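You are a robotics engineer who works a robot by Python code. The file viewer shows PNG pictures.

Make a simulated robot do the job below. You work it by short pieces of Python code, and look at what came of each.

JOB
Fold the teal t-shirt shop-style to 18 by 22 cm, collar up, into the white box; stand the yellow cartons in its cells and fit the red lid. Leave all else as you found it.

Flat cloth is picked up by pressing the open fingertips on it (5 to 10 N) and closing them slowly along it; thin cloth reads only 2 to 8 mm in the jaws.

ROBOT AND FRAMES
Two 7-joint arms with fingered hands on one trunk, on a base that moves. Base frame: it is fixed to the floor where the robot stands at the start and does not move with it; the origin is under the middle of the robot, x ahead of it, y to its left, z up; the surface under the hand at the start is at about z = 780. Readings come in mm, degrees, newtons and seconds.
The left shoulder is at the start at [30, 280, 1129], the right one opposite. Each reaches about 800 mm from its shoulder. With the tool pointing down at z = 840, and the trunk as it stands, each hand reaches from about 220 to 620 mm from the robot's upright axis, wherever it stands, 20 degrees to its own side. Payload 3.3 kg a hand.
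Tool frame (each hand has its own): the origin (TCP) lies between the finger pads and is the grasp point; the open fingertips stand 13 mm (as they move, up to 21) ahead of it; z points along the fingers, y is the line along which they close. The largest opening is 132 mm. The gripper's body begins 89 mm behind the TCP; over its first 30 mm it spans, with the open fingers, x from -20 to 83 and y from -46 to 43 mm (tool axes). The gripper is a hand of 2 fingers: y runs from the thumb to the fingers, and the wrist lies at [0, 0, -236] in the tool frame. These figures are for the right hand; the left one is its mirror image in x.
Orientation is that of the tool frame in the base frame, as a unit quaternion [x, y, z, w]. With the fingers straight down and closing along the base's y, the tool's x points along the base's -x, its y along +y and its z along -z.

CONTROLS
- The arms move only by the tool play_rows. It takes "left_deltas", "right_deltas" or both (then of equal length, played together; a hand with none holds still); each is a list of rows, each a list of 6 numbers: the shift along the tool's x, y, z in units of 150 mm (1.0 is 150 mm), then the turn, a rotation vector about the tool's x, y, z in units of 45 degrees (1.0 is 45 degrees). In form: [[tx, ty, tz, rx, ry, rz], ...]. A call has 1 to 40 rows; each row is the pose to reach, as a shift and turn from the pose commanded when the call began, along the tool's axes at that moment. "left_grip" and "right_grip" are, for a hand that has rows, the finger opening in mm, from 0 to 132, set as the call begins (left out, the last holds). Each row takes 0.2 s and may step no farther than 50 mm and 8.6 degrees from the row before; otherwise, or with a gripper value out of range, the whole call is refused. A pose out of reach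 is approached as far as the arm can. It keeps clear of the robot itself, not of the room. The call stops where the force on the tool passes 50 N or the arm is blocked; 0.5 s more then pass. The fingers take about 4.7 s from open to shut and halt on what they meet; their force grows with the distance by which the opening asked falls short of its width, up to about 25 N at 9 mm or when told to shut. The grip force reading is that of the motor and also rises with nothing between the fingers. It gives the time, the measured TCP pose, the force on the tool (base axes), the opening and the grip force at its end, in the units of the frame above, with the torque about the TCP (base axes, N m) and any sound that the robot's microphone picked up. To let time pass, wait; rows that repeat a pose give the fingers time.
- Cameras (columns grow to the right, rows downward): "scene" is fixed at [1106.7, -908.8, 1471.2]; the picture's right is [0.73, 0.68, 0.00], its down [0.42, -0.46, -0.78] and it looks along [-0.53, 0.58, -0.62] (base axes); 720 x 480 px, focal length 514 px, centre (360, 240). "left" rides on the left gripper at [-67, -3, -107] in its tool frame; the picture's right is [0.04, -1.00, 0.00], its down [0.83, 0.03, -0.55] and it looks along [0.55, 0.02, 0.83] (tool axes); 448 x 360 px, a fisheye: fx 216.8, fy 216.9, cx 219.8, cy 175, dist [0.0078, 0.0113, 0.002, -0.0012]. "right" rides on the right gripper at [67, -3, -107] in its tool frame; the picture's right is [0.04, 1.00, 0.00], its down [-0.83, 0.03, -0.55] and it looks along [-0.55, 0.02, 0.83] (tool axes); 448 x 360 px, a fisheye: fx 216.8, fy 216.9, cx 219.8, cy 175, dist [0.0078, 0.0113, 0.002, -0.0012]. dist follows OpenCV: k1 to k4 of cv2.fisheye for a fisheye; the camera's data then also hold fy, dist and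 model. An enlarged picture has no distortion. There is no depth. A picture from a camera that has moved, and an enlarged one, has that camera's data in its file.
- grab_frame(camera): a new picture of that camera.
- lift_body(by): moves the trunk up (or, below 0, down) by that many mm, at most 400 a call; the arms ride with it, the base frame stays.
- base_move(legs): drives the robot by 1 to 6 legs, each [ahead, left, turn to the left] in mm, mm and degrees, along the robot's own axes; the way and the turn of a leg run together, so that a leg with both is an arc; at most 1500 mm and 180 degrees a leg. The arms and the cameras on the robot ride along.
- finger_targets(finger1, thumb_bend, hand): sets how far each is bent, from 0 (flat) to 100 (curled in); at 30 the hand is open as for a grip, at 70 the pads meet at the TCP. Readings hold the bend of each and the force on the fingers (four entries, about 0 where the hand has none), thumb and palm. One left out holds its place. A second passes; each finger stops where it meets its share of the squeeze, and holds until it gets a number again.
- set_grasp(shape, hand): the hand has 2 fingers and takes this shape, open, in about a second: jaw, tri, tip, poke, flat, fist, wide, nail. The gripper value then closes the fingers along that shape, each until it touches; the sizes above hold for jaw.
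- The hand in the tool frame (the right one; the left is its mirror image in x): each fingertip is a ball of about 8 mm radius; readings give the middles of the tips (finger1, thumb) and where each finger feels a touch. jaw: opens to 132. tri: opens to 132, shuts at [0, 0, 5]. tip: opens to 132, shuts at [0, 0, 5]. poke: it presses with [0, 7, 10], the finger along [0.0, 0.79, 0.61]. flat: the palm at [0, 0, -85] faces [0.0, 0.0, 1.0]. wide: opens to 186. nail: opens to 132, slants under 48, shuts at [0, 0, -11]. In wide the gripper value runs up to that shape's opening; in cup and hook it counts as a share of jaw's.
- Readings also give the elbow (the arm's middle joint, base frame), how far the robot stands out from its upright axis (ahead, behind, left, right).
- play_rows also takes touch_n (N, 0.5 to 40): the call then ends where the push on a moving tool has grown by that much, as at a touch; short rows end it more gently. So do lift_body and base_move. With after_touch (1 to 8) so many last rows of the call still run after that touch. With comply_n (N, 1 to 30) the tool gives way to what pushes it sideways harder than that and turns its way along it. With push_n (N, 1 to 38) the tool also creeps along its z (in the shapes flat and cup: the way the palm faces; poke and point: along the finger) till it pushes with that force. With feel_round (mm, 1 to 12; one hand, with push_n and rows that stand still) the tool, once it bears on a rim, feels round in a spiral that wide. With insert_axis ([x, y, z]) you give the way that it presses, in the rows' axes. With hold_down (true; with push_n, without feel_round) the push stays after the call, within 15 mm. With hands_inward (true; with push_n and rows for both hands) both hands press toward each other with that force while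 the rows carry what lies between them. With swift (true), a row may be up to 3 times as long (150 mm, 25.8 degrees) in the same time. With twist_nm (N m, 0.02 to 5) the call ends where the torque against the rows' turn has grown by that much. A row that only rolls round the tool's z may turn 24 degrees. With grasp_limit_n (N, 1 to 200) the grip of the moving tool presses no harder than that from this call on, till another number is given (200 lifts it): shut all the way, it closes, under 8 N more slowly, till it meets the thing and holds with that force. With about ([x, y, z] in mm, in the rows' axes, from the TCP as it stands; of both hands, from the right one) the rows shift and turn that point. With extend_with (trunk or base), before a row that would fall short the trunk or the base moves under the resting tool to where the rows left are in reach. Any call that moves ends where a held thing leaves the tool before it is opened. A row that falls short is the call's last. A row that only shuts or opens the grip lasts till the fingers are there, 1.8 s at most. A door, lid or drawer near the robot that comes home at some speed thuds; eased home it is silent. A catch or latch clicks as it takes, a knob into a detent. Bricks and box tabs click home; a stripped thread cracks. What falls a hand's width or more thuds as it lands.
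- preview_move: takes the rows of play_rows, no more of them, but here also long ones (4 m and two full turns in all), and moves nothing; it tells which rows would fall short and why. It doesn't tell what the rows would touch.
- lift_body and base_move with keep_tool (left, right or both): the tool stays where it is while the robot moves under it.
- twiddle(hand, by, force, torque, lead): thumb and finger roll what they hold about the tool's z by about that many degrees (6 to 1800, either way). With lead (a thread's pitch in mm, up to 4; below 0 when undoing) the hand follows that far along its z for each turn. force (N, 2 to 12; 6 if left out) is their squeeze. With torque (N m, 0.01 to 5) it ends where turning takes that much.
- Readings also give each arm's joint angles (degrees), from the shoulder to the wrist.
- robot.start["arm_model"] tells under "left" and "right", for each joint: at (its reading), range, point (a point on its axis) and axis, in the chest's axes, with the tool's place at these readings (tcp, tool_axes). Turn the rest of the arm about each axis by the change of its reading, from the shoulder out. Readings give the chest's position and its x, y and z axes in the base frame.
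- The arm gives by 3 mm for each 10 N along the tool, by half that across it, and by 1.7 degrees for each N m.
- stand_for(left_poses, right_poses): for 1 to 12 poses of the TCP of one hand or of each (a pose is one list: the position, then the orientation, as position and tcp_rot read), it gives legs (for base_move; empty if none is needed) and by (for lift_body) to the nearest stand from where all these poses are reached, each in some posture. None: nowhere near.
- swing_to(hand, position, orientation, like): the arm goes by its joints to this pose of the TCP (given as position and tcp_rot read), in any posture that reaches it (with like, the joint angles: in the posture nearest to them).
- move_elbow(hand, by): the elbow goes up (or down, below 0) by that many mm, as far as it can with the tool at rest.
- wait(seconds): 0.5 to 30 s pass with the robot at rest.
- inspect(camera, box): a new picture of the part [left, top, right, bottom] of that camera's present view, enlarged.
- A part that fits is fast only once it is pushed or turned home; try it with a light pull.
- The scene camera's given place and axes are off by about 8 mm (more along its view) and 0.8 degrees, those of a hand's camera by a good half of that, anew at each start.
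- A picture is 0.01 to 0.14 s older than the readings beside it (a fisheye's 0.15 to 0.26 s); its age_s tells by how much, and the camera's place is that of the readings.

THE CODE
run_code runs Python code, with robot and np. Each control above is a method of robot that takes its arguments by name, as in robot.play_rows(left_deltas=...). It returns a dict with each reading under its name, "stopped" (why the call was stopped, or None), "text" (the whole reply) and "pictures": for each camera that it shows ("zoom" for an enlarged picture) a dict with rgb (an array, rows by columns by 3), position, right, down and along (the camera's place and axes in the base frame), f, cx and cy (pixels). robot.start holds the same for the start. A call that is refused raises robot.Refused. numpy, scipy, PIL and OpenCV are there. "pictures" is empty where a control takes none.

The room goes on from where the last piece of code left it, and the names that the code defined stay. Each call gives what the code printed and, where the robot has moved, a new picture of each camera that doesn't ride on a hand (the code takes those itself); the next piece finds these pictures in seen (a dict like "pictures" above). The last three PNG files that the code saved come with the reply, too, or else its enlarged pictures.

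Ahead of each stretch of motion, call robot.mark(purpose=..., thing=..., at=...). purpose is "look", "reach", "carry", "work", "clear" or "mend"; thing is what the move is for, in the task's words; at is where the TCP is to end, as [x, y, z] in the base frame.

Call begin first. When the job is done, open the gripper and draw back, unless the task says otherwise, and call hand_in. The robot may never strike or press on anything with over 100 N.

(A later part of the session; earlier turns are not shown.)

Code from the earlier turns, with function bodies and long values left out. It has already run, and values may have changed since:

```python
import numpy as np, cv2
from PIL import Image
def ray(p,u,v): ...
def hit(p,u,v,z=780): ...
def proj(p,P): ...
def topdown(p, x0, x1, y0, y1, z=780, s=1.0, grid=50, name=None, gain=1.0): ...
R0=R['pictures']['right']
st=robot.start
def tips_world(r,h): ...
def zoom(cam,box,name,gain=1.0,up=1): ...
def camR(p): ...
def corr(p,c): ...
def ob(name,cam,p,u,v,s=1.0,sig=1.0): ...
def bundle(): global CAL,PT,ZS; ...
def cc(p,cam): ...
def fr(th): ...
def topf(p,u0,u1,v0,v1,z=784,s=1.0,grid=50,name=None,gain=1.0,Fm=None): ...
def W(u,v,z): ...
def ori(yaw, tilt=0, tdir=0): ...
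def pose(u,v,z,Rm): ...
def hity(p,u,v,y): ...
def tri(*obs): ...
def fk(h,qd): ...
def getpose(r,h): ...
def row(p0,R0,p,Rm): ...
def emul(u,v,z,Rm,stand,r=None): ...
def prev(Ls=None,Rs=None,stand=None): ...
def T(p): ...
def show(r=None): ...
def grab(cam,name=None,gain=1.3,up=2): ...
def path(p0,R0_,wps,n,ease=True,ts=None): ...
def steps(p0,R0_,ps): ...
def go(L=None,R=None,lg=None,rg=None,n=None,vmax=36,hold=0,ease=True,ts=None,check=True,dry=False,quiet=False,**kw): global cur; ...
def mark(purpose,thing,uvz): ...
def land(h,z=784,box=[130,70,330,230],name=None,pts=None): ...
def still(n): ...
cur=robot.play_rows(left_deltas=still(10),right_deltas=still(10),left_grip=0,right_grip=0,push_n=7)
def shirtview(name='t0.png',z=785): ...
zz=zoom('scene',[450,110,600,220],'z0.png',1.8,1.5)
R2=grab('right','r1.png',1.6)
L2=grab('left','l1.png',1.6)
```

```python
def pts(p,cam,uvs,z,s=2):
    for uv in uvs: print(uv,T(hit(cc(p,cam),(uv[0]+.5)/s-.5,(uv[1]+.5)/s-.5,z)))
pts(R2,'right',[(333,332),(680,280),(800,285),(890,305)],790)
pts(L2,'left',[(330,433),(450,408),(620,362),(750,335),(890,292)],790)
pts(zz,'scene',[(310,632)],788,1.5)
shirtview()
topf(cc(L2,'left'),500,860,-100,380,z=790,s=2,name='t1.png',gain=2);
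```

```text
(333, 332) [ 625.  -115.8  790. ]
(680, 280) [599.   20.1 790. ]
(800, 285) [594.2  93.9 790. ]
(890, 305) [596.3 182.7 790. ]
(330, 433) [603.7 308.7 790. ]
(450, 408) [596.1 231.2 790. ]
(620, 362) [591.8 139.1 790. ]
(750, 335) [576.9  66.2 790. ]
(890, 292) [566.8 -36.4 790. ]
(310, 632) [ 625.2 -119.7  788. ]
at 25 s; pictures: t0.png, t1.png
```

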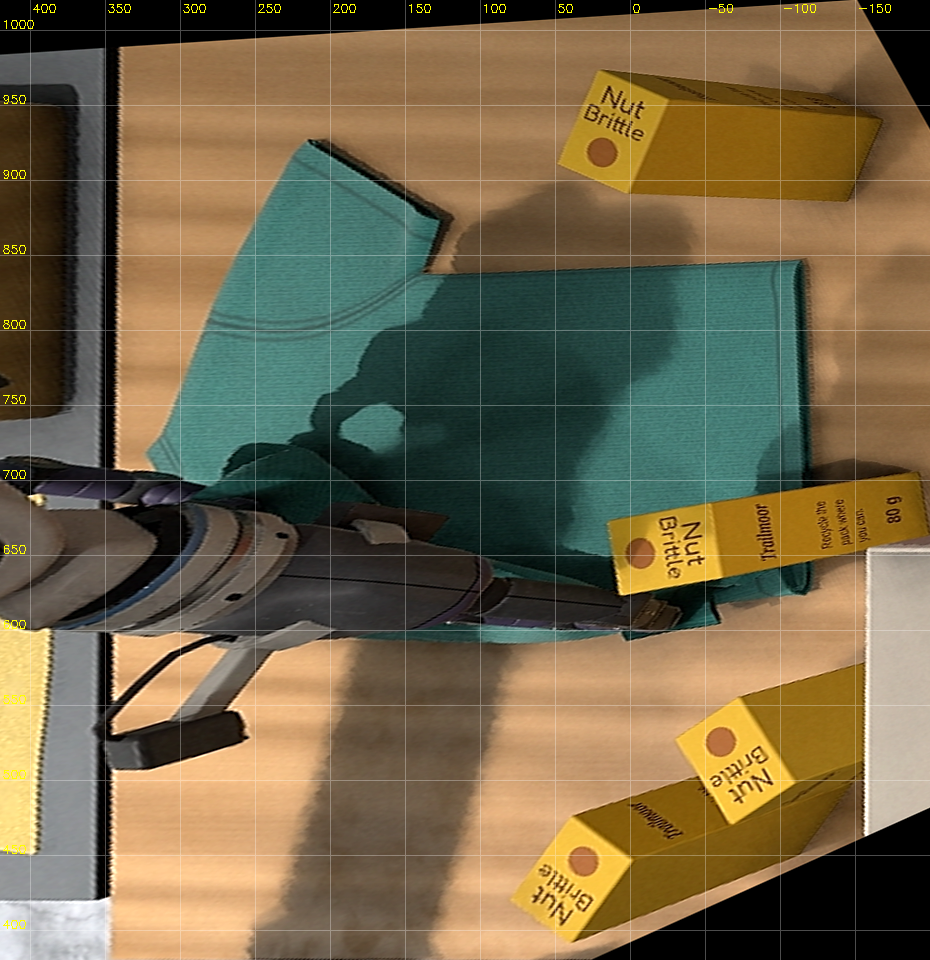

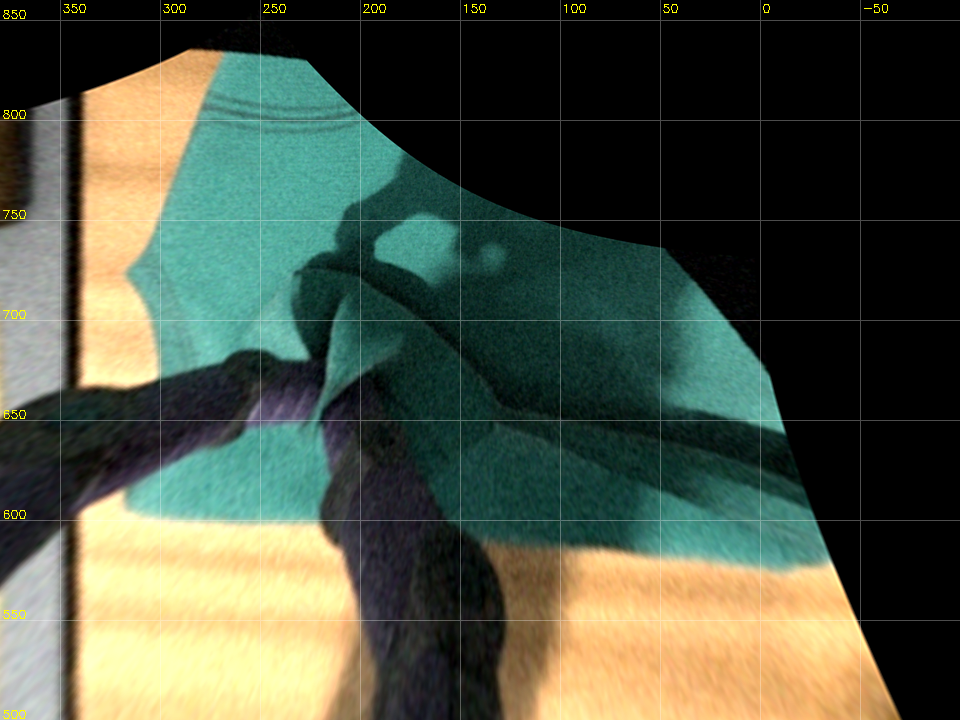

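```python
def intool(p,cam,r,uv,x=12,s=2):
    q=cc(p,cam); P,Rm=getpose(r,cam); o=Rm.T@(q['position']-P); d=Rm.T@ray(q,uv[0]/s,uv[1]/s)
    return o+d*(x-o[0])/d[0]
for uv in ((272,397),(238,400),(658,412),(696,420),(402,335),(570,333),(183,590),(695,600)): print(uv,intool(R2,'right',cur,uv), intool(R2,'right',cur,uv,0))
print('open'); 
for uv in ((160,412),(130,425),(712,432),(742,440)): print(uv,intool(R0,'right',st,uv))
```

```text
(272, 397) [ 12.  -32.7 -44.7] [  0.  -39.7 -30.8]
(238, 400) [ 12.  -39.6 -46.3] [  0.  -48.1 -32.7]
(658, 412) [ 12.   45.  -46.1] [  0.   55.5 -32.6]
(696, 420) [ 12.   53.4 -48.8] [  0.   65.8 -35.9]
(402, 335) [ 12.   -8.7 -20.1] [  0.  -10.3  -0.8]
(570, 333) [ 12.   32.9 -16.2] [ 0.  40.6  4.1]
(183, 590) [ 12.  -34.3 -86.5] [  0.  -41.6 -82. ]
(695, 600) [ 12.   36.  -86.7] [  0.   44.4 -82.3]
open
(160, 412) [ 12.  -56.1 -51.6]
(130, 425) [ 12.  -61.2 -56.3]
(712, 432) [ 12.   55.7 -52.6]
(742, 440) [ 12.   62.4 -55.4]
at 25 s; pictures: none, as the robot has not moved
```

```python
mark('clear','teal t-shirt',(650,-65,900))
go(R=[(626,-70,823,ori(0,-27,0)),(634,-66,835,ori(0,-24,0)),(645,-65,900,ori(0,-5,0))],rg=28,n=10,ts=[0,0.35,0.55,1],ease=False)
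zz=zoom('scene',[450,110,600,220],'z0.png',1.8,1.5)
R2=grab('right','r1.png',1.6); L2=grab('left','l1.png',1.6);
```

```text
rows 10
t 27.5 stopped None
left uvz [691.3 188.4 826.1] z [-0.28, 0.13, -0.95] y [0.43, 0.9, 0.0] F [-0.3 -0.1  0. ] w 7.6 gf 25.2 tips [[-0.1, 15.9, 2.4], [0.0, 0.8, 2.0]] ff [0.0, 0.0, 0.0, 0.0, 0.0, 0.1] q [108.2, -9.8, -144.5, 53.9, -66.9, 55.0, -147.0]
right uvz [644.8 -64.8 900.9] z [-0.09, 0.0, -1.0] y [-0.0, 1.0, 0.0] F [-0.  -0.1  0. ] w 28.9 gf 0.1 tips [[-0.5, 21.8, 4.5], [-0.4, -22.5, 4.7]] ff [0.1, 0.0, 0.1, 0.0, 0.0, 0.0] q [119.8, -0.6, -114.1, 84.5, -68.7, 34.0, 84.8]
base [254.8  11.5] 0.02 chest [ 270.    10.5 1128.6]
   right joints allow a turn about the tool's z of [90.0, -280.0]
at 28 s; pictures: scene, z0.png, r1.png, l1.png
```

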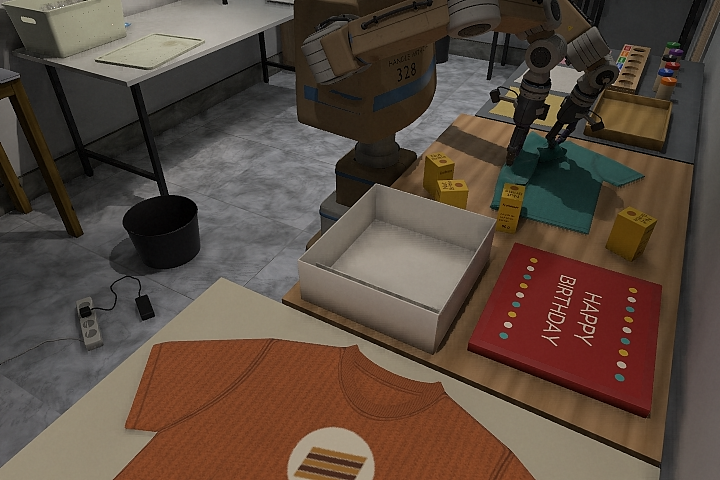

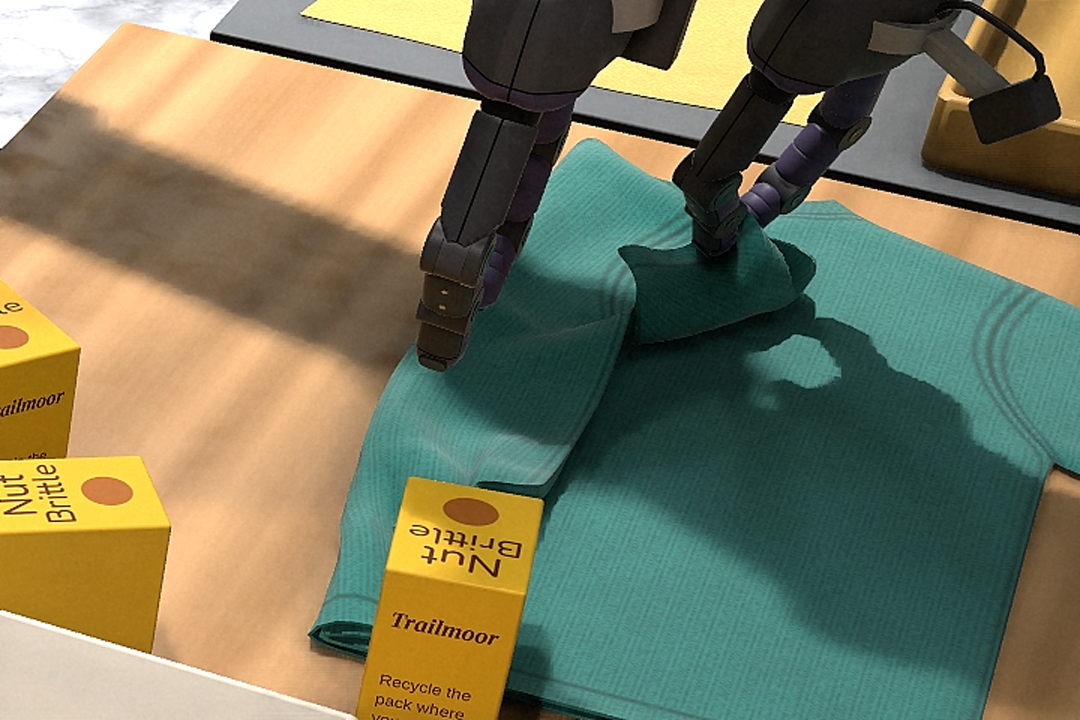

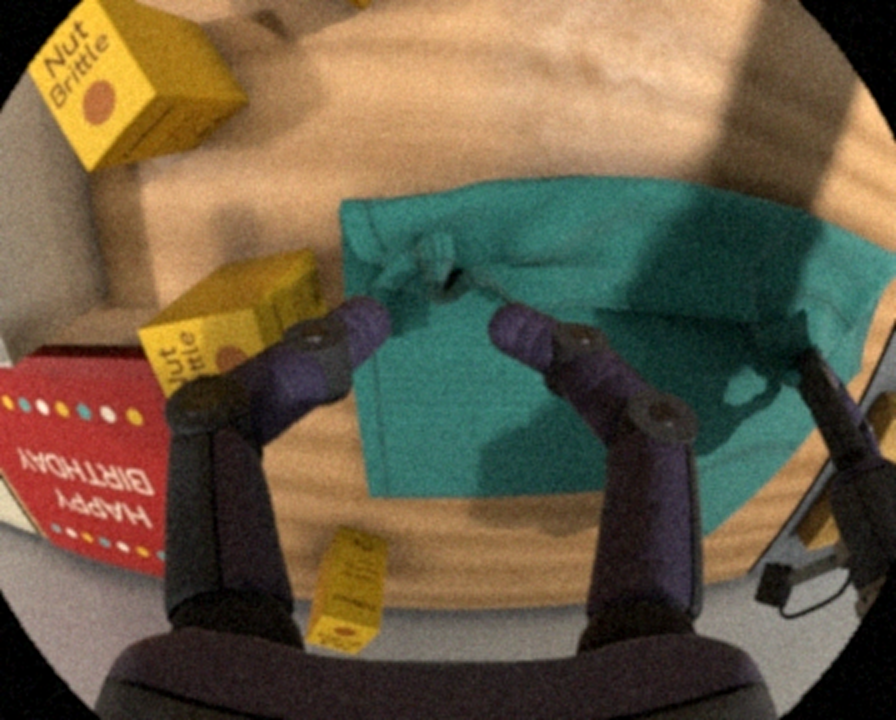

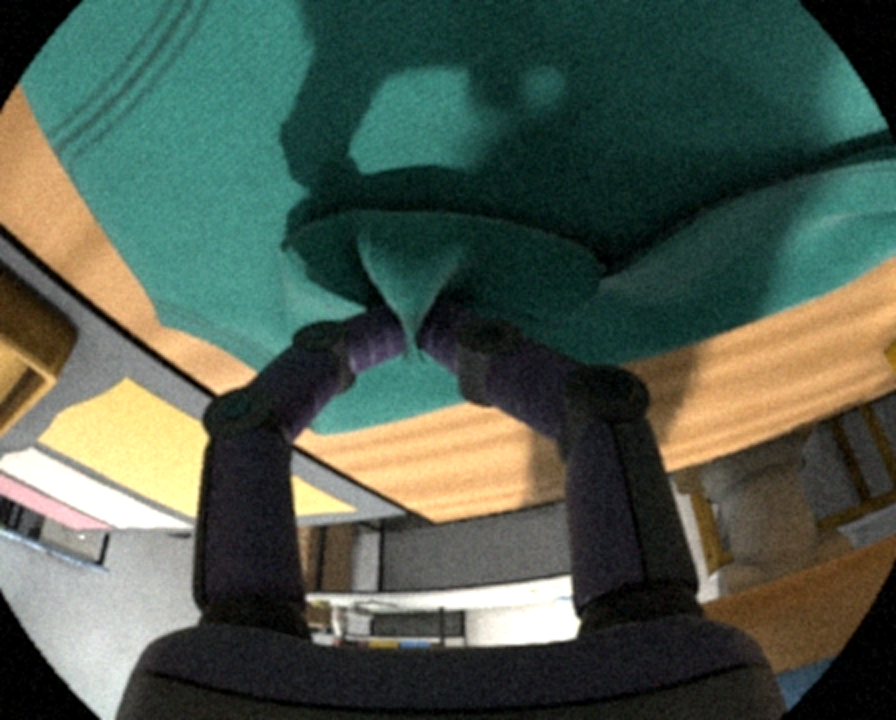

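```python
zz1=zoom('right',[155,75,285,185],'z1.png',1.8,2)
R2=grab('right')
topf(cc(zz1,'right'),560,760,-150,50,z=792,s=4,grid=25,name='t1.png',gain=2)
zz=zoom('scene',[475,160,555,215],'z0.png',1.8,1.5)
```

```text
at 28 s; pictures: z1.png, t1.png, z0.png
```

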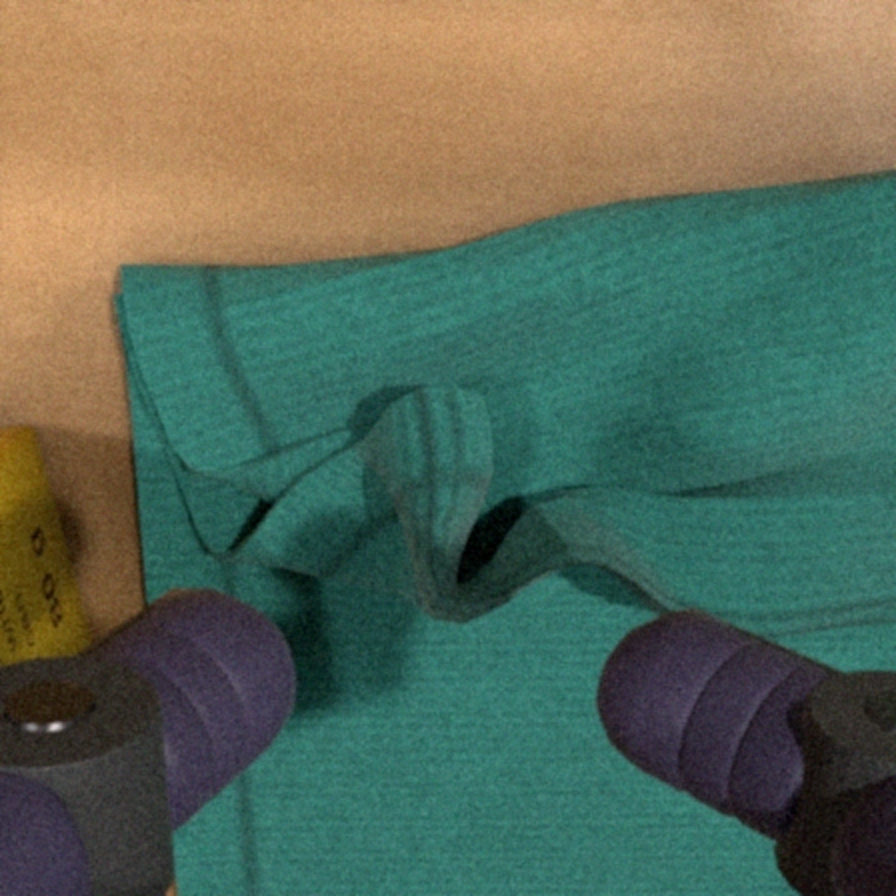

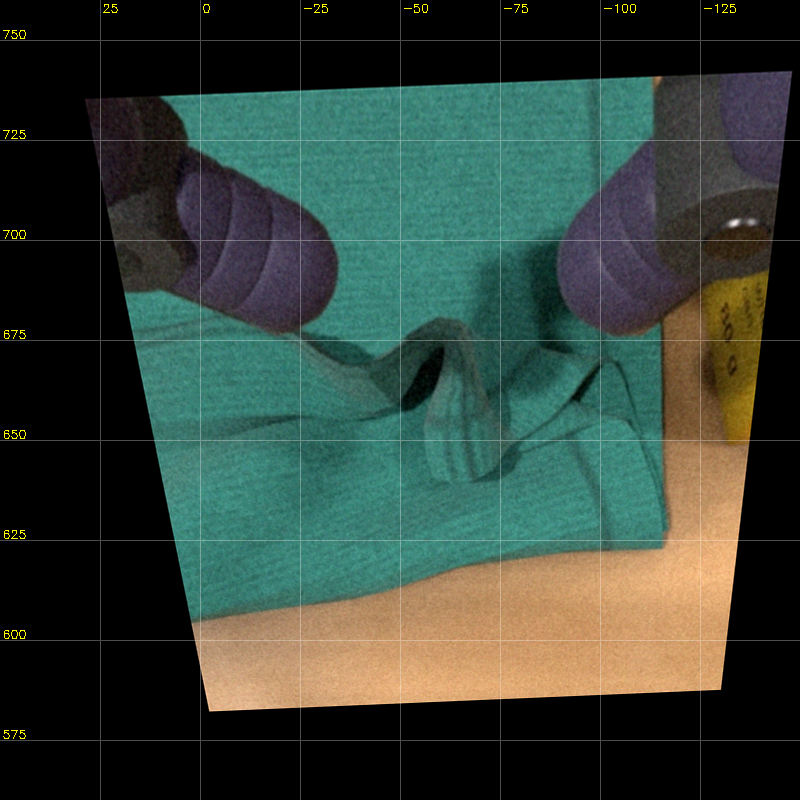

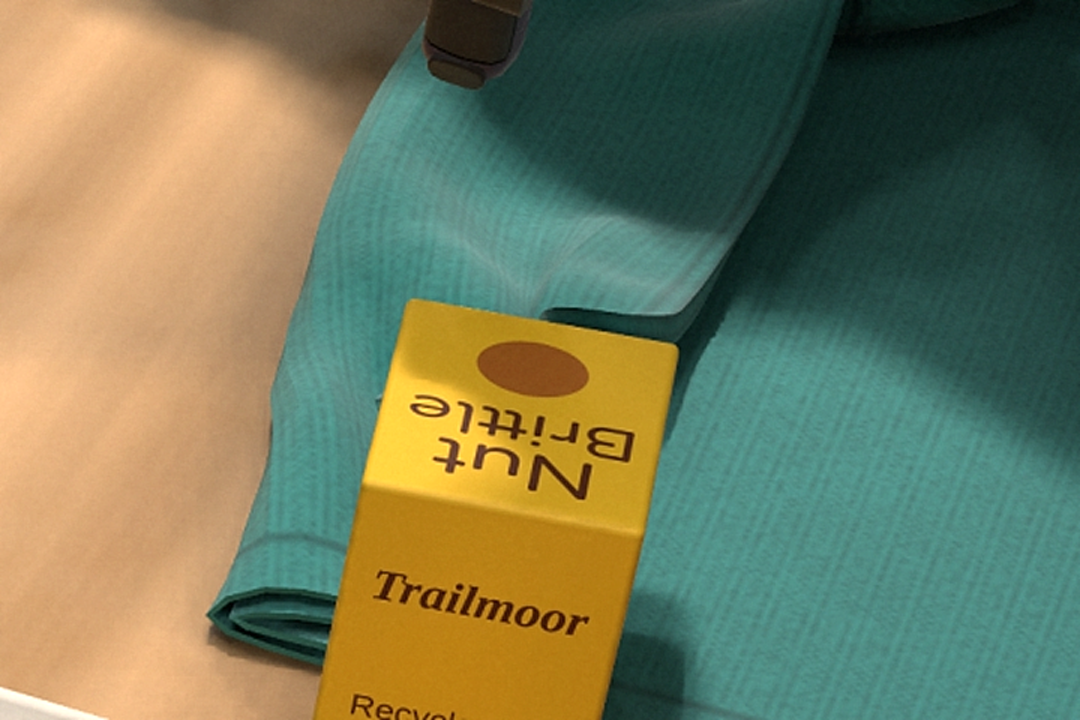

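```python
L2=grab('left')
print(proj(cc(L2,'left'),np.array([W(650,-70,800),W(625,-117,790),W(675,-20,790)])))
zz2=zoom('left',[400,60,448,150],'z2.png',2.2,2)
print(zz2['f'],zz2['cx'],zz2['cy'],proj(cc(zz2,'left'),np.array([W(650,-70,800),W(625,-117,790),W(675,-20,790)])))
zz1=zoom('right',[180,105,245,165],'z1.png',2.0,2)
```

```text
[[492.5  85.6]
 [501.8  91.1]
 [459.5  65.2]]
224.6 -33.9 481.5 [[654.1 256. ]
 [736.5 252.5]
 [457.4 256.5]]
at 28 s; pictures: z2.png, z1.png
```

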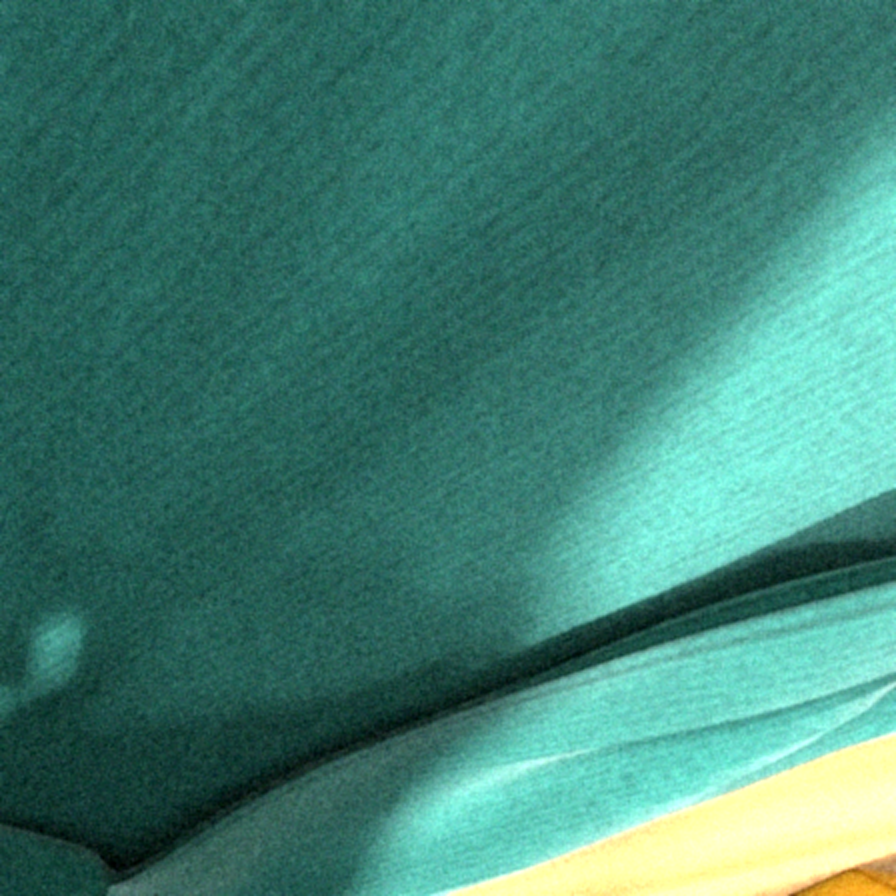

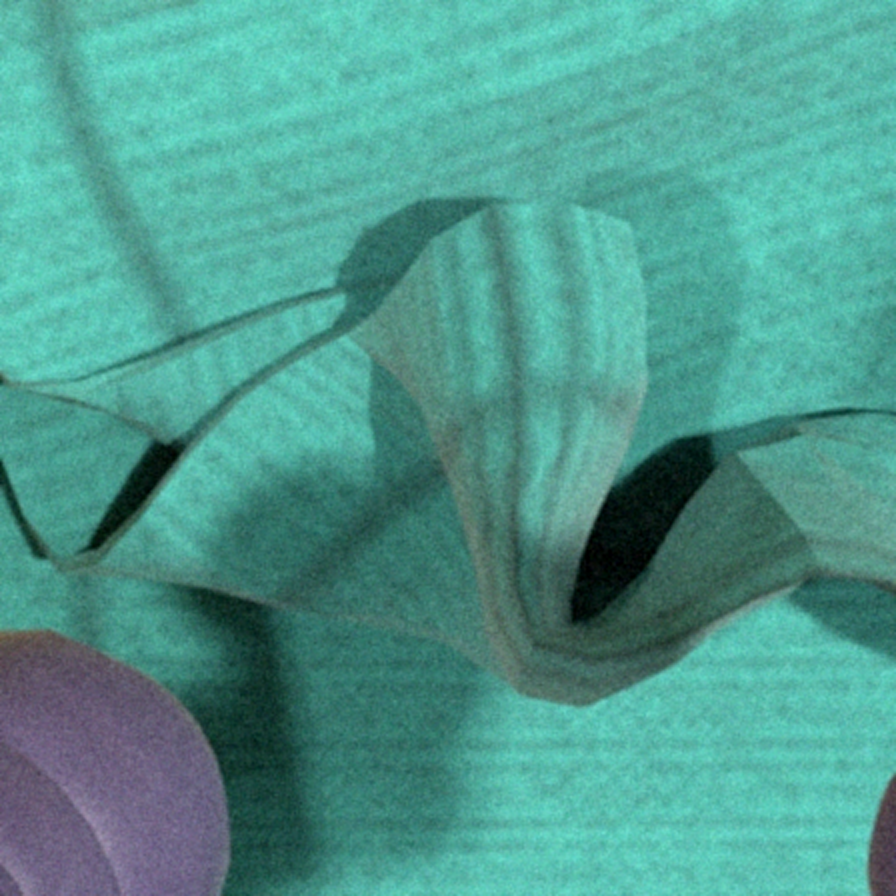

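```python
zz=zoom('scene',[490,172,526,202],'z0.png',2.0,1.5)
qs=cc(zz,'scene'); qr=cc(zz1,'right')
im=np.array(Image.open('z0.png'))
for uv,c in (((510,205),(255,0,0)),((632,225),(0,0,255)),((550,690),(255,255,255)),((740,455),(255,0,255))):
    for z in range(790,830,5):
        P=hit(qr,uv[0]/2,uv[1]/2,z); a=proj(qs,P)*1.5; cv2.circle(im,(int(a[0]),int(a[1])),3,c,-1)
        if z%10==0: print(uv,T(P),a)
Image.fromarray(im).save('z0.png')
```

```text
(510, 205) [640.5 -67.1 790. ] [420.9 595.5]
(510, 205) [638.2 -67.1 800. ] [415.3 505.1]
(510, 205) [635.8 -67.1 810. ] [409.7 414. ]
(510, 205) [633.5 -67.1 820. ] [404.  322.1]
(632, 225) [641.6 -57.6 790. ] [460.2 553.5]
(632, 225) [639.2 -58.  800. ] [453.  465.3]
(632, 225) [636.9 -58.4 810. ] [445.8 376.3]
(632, 225) [634.5 -58.9 820. ] [438.5 286.4]
(550, 690) [680.5 -62.3 790. ] [829.6 681.2]
(550, 690) [676.3 -62.5 800. ] [807.2 586.4]
(550, 690) [672.2 -62.7 810. ] [784.5 491. ]
(550, 690) [668.1 -62.9 820. ] [761.7 394.7]
(740, 455) [659.6 -47.9 790. ] [663.5 555.5]
(740, 455) [656.4 -48.8 800. ] [648.1 467.1]
(740, 455) [653.2 -49.6 810. ] [632.6 378. ]
(740, 455) [650.  -50.5 820. ] [616.9 288.1]
at 28 s; pictures: z0.png
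```

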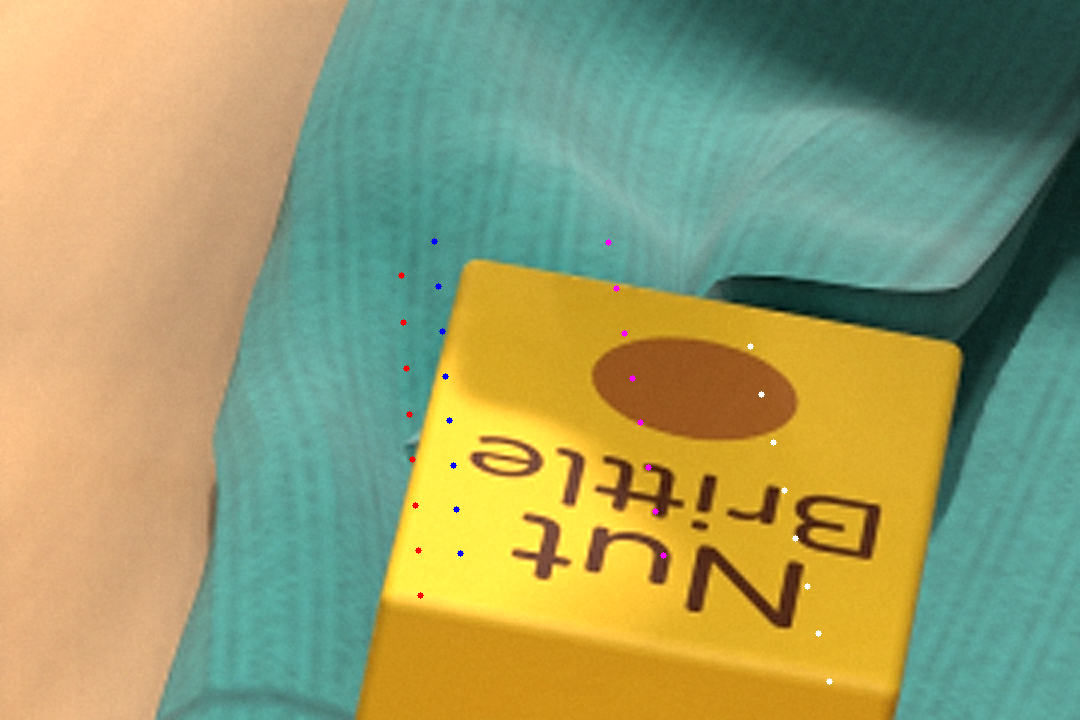

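```python
mark('mend','teal t-shirt',(646,-64.5,805))
go(R=[(645,-64.5,840,ori(0,-3,0)),(645,-64.5,804.5,ori(0,-3,0))],rg=25,n=7)
land('right',z=795,box=[160,90,290,200]);
```

```text
rows 7
t 30.3 stopped None
left uvz [691.4 188.2 826.1] z [-0.27, 0.13, -0.95] y [0.43, 0.9, 0.0] F [0.  0.  0.1] w 7.6 gf 25.2 tips [[-0.1, 15.9, 2.4], [0.0, 0.8, 2.0]] ff [0.0, 0.0, 0.0, 0.0, 0.1, 0.0] q [108.2, -9.8, -144.4, 54.0, -66.9, 54.9, -147.0]
right uvz [644.9 -63.4 804. ] z [-0.06, -0.0, -1.0] y [-0.0, 1.0, -0.0] F [-0.2  0.   0. ] w 25.3 gf 0.1 tips [[0.4, 20.1, 4.8], [0.4, -21.6, 5.3]] ff [0.0, 0.1, 0.0, 0.0, 0.0, 0.0] q [108.1, -2.3, -119.5, 84.7, -61.5, 21.0, 87.4]
base [254.8  11.4] 0.02 chest [ 270.4   10.4 1128.8]
   right joints allow a turn about the tool's z of [90.0, -270.0]
at 31 s; pictures: scene, r2.png
```

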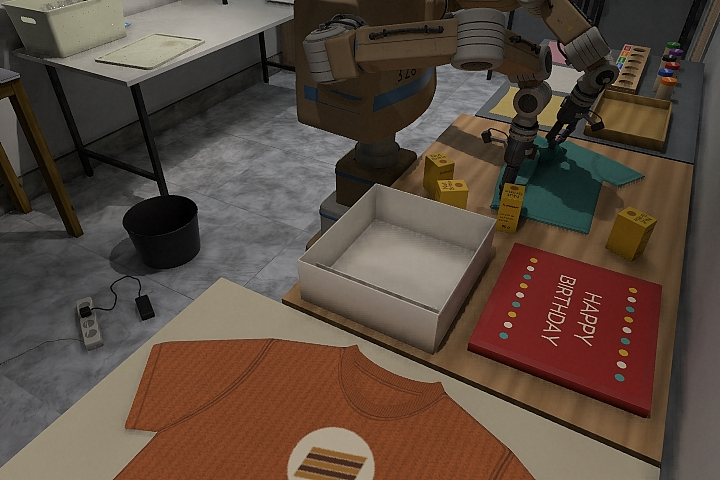

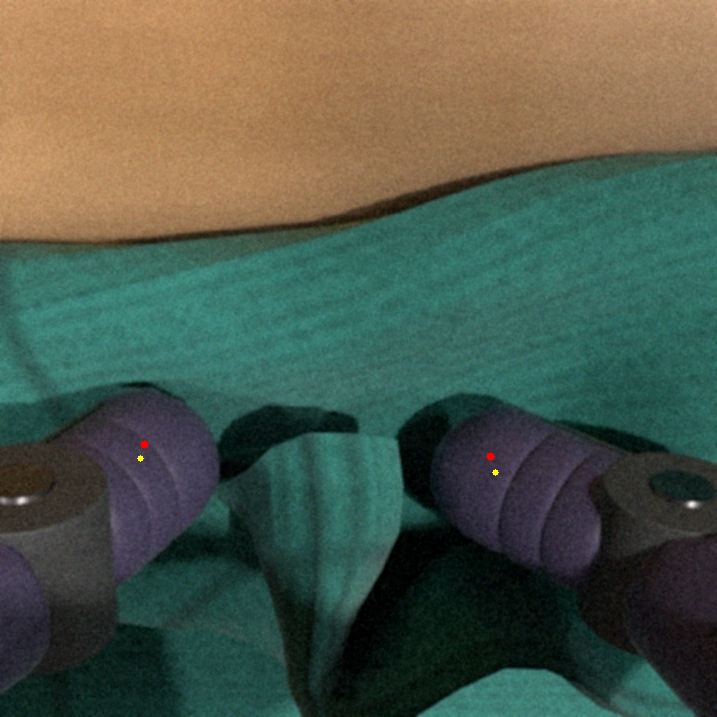

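```python
cur=robot.play_rows(right_deltas=[[-1.5/150,0,0,0,0,0]]*3,right_grip=0); show()
land('right',z=795,box=[160,90,290,200]);
```

```text
t 36.5 stopped None
left uvz [691.4 188.2 826.1] z [-0.27, 0.13, -0.95] y [0.43, 0.9, 0.0] F [-0.2  0.   0.1] w 7.3 gf 25.1 tips [[-0.1, 15.9, 2.4], [0.3, 0.3, 3.3]] ff [0.0, 0.0, 0.1, 0.0, 0.0, 0.1] q [108.2, -9.8, -144.4, 54.0, -66.9, 54.9, -147.0]
right uvz [646.5 -64.  803.6] z [-0.06, -0.0, -1.0] y [-0.0, 1.0, -0.0] F [-0.2  0.1  0. ] w 1.9 gf 0.1 tips [[0.3, 9.8, 5.0], [-0.2, -7.5, 5.2]] ff [0.0, 0.1, 0.1, 0.1, 0.1, 0.0] q [108.0, -2.3, -119.7, 84.3, -61.5, 21.1, 87.1]
base [254.8  11.4] 0.02 chest [ 270.4   10.4 1128.8]
   right joints allow a turn about the tool's z of [90.0, -270.0]
at 37 s; pictures: scene, r2.png
```

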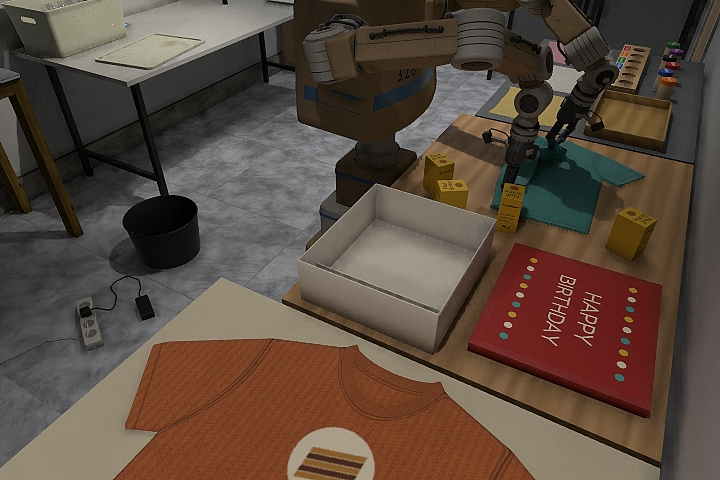

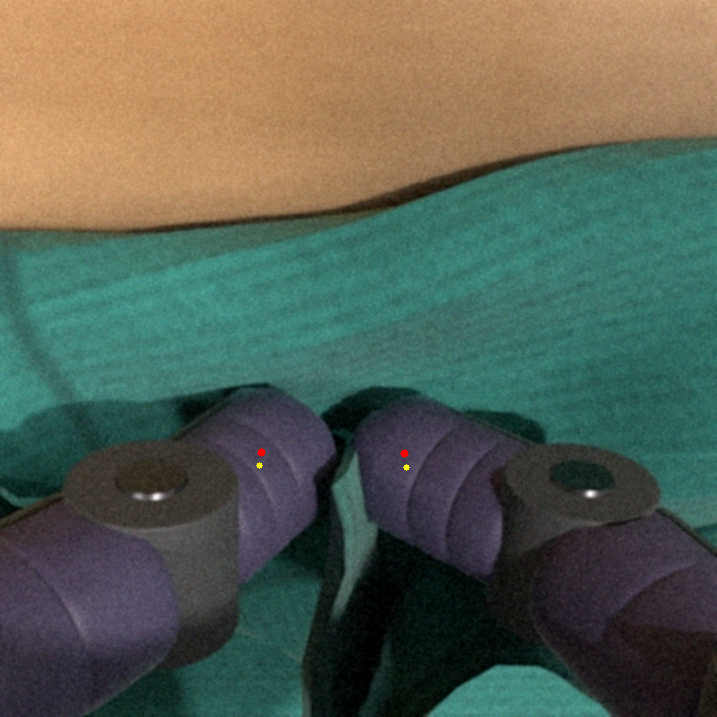

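```python
mark('mend','teal t-shirt',(636,-76,826))
go(R=[(636,-76,826,ori(22,-3,0))],n=4)
land('right',z=795,box=[140,80,310,230]);
```

```text
rows 4
t 39.6 stopped None
left uvz [690.9 187.9 826.2] z [-0.27, 0.13, -0.95] y [0.43, 0.9, 0.0] F [-0.1  0.3  0. ] w 7.3 gf 24.9 tips [[-0.1, 15.9, 2.4], [0.3, 0.3, 3.3]] ff [0.0, 0.0, 0.0, 0.0, 0.0, 0.0] q [108.1, -9.8, -144.5, 53.9, -66.8, 55.0, -147.0]
right uvz [635.4 -76.3 826.7] z [-0.05, -0.01, -1.0] y [-0.37, 0.93, 0.01] F [ 2.4 -0.7 -0.1] w 0.0 gf 24.9 tips [[0.2, 7.8, 5.9], [-0.1, -1.8, 3.9]] ff [0.1, 0.1, 0.0, 0.0, 0.0, 0.0] q [113.2, 0.3, -120.2, 91.7, -59.8, 22.5, 69.5]
base [254.8  11.4] 0.02 chest [ 269.7   10.  1128.8]
   right joints allow a turn about the tool's z of [110.0, -250.0]
at 40 s; pictures: scene, r2.png
```

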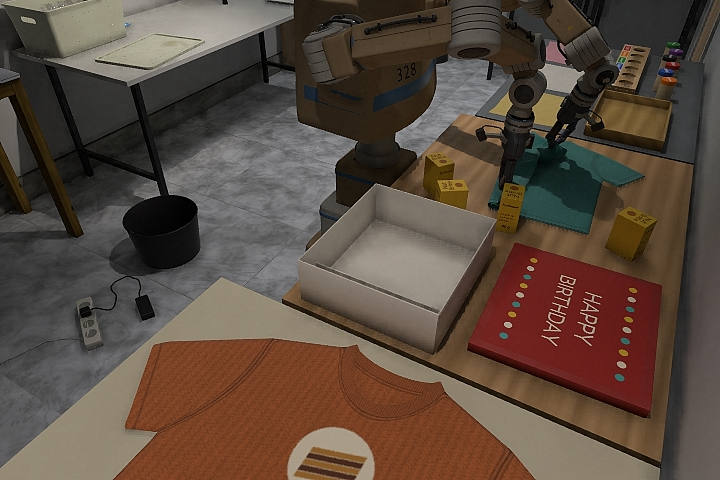

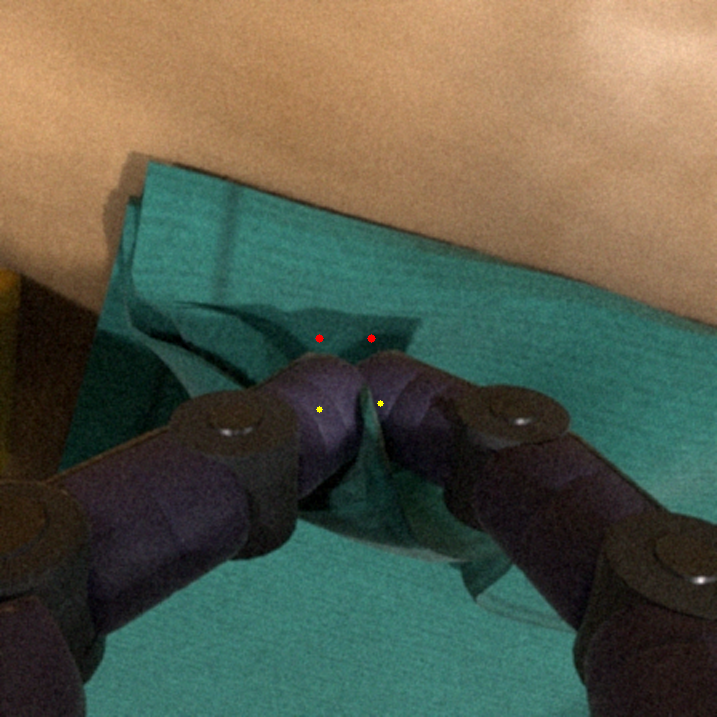

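```python
zz=zoom('scene',[450,110,600,220],'z0.png',1.8,1.5)
R2=grab('right','r1.png',1.6)
topf(cc(R2,'right'),540,860,-180,200,z=788,s=2.5,grid=25,name='t1.png',gain=1.8);
```

```text
at 46 s; pictures: z0.png, r1.png, t1.png
```

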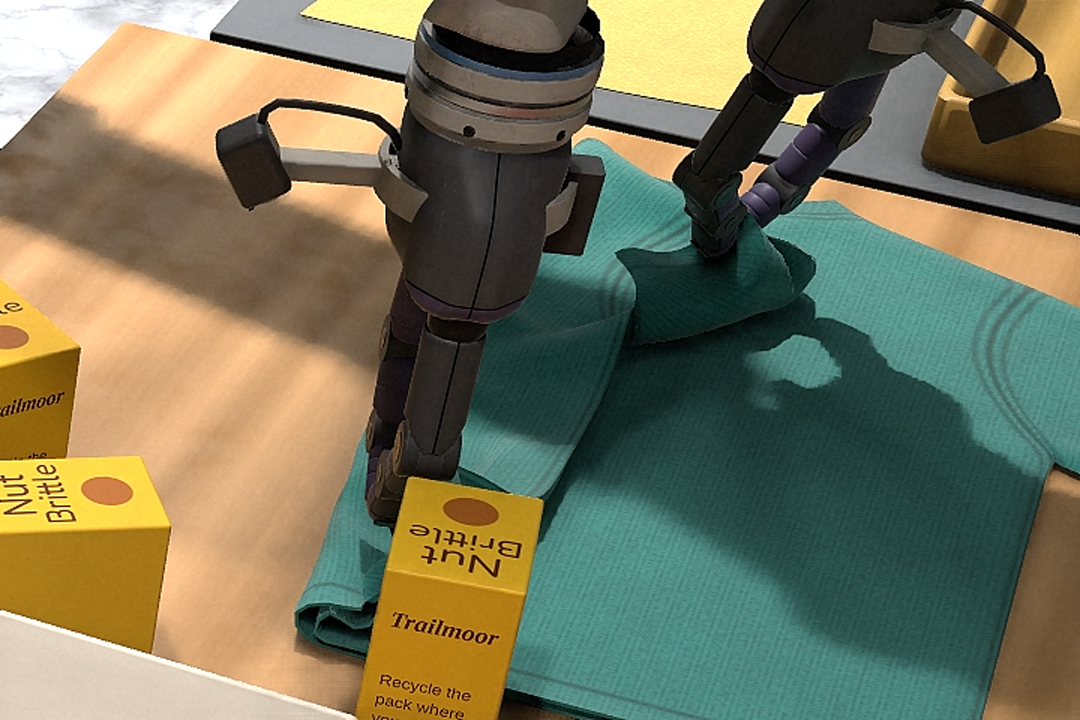

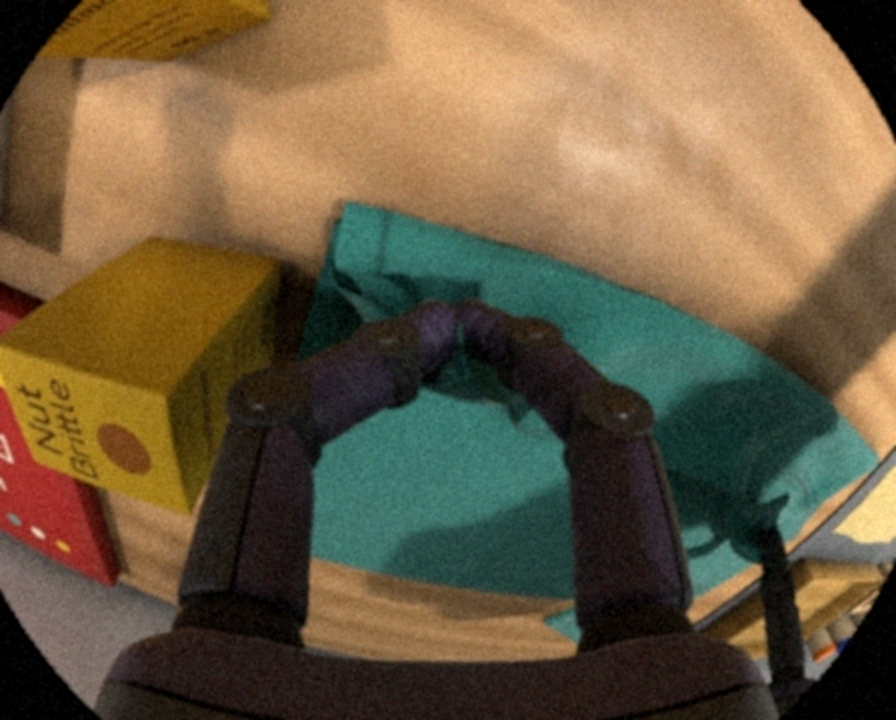

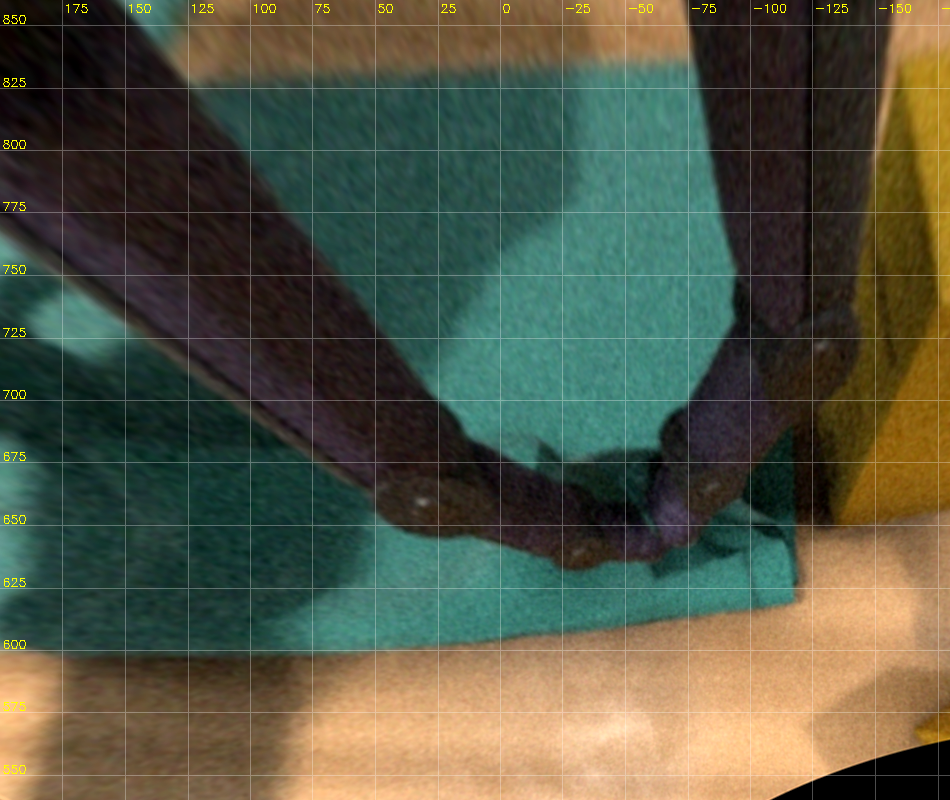

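```python
mark('mend','teal t-shirt',(582,-106,854))
go(L=[(632,188,885,ori(30,-8,0)),(572,190,900,ori(90,0,0))],R=[(612,-95,858,ori(58,0,0)),(582,-106,854,ori(90,0,0))],n=16,ts=[0,0.5,1],ease=False)
zz=zoom('scene',[450,110,600,220],'z0.png',1.8,1.5)
R2=grab('right','r1.png',1.6); L2=grab('left','l1.png',1.6);
```

```text
rows 16
t 50.8 stopped None
left uvz [572.9 190.4 900. ] z [-0.01, -0.01, -1.0] y [-1.0, 0.0, 0.01] F [-0.  -0.1 -0.2] w 6.8 gf 24.6 tips [[0.3, 14.7, 2.5], [0.3, 0.3, 3.3]] ff [0.0, 0.0, 0.0, 0.0, 0.0, 0.0] q [121.8, 24.7, -106.9, 124.6, -71.1, 19.2, 8.9]
right uvz [ 582.1 -105.3  852.9] z [0.01, 0.01, -1.0] y [-1.0, 0.0, -0.01] F [-0.2 -0.1 -0.4] w 0.0 gf 25.0 tips [[0.3, 9.6, 6.6], [-0.2, 0.9, 2.5]] ff [0.0, 0.0, 0.1, 0.0, 0.0, 0.0] q [125.7, 6.0, -124.1, 117.1, -49.3, 16.0, 17.5]
base [254.8  11.4] 0.02 chest [ 269.5   10.8 1128.7]
   left joints allow a turn about the tool's z of [180.0, -160.0]
   right joints allow a turn about the tool's z of [160.0, -190.0]
at 53 s; pictures: scene, z0.png, r1.png, l1.png
```

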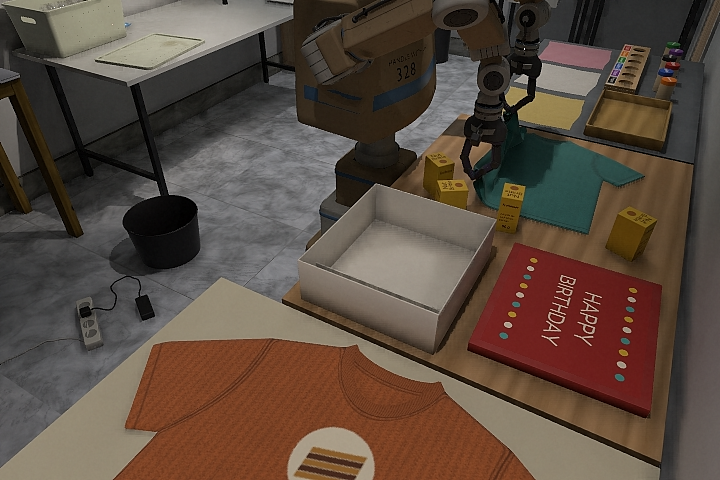

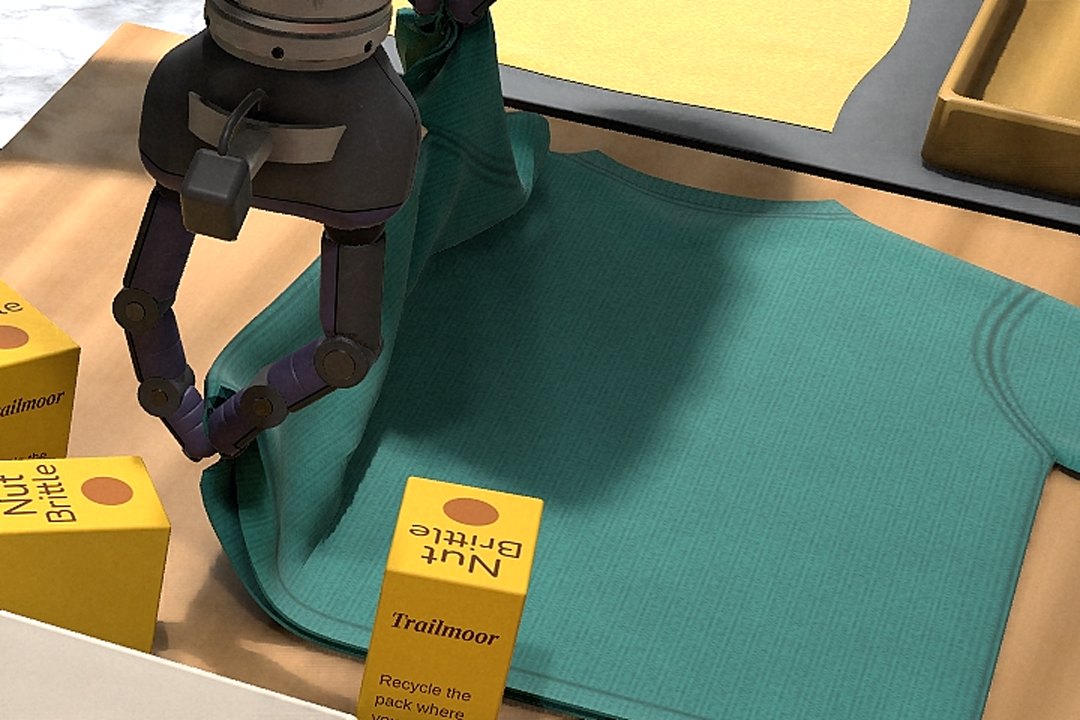

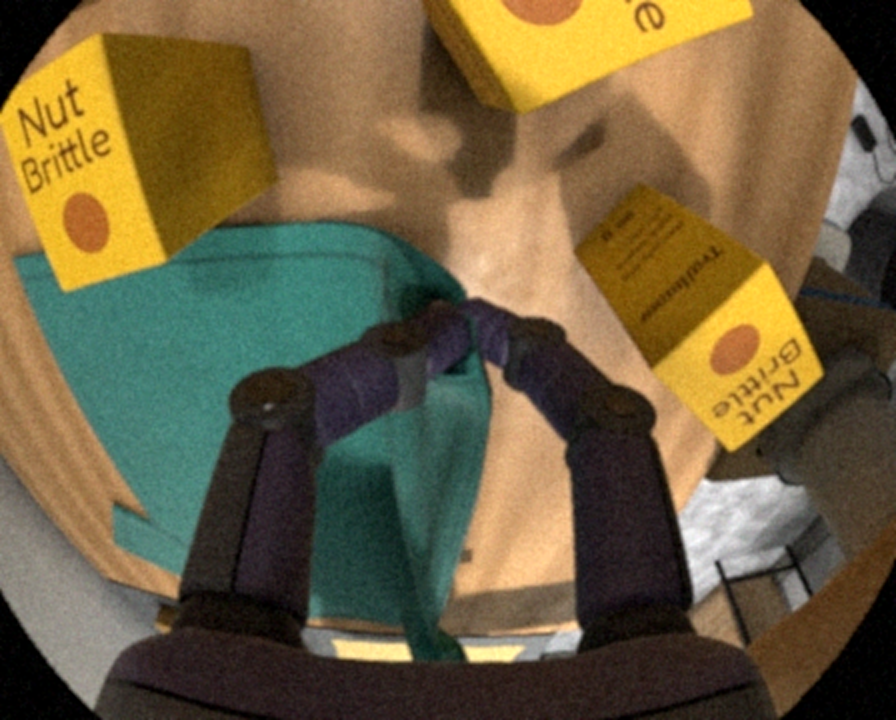

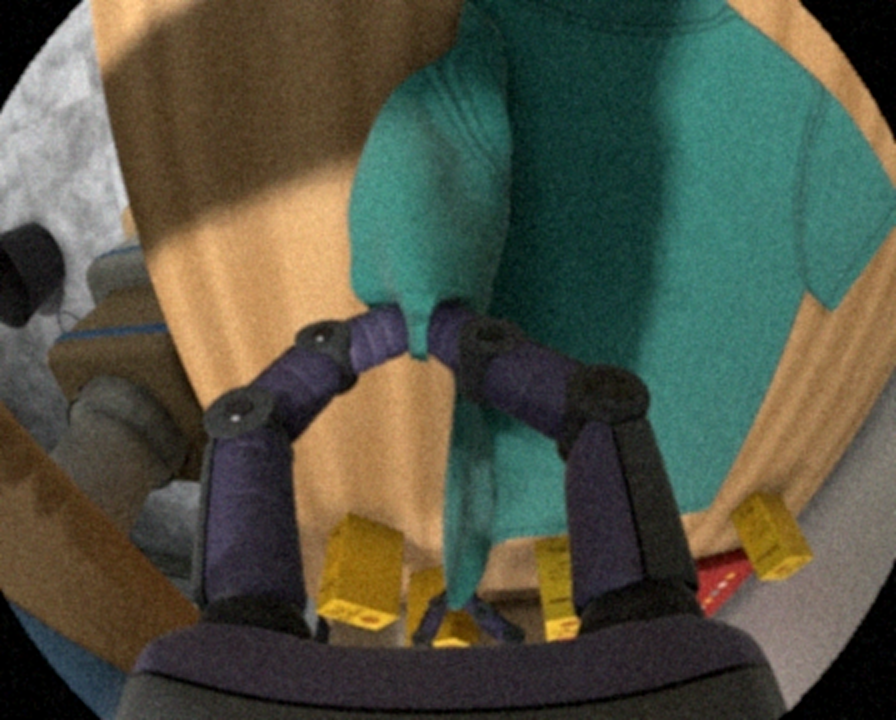

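```python
pts(zz,'scene',[(285,590),(350,490),(385,400),(435,255),(520,210),(548,135),(598,150),(835,200)],787,1.5)
pts(R2,'right',[(385,260),(392,480),(405,620)],788)
zz2=zoom('left',[150,0,330,170],'z2.png',2.0,2)
zz3=zoom('scene',[480,100,560,160],'z3.png',2.0,1.5)
topf(cc(zz2,'left'),500,760,120,360,z=787,s=3.5,grid=25,name='t1.png',gain=2);
```

```text
(285, 590) [608.3 -96.3 787. ]
(350, 490) [607.7 -17.7 787. ]
(385, 400) [599.   54.7 787. ]
(435, 255) [580.9 183.4 787. ]
(520, 210) [601.2 242.  787. ]
(548, 135) [592.2 320.5 787. ]
(598, 150) [615.8 316.6 787. ]
(835, 200) [718.7 319.  787. ]
(385, 260) [ 605.6 -102.3  788. ]
(392, 480) [606.9  41.2 788. ]
(405, 620) [605.1 285.9 788. ]
at 55 s; pictures: z2.png, z3.png, t1.png
```

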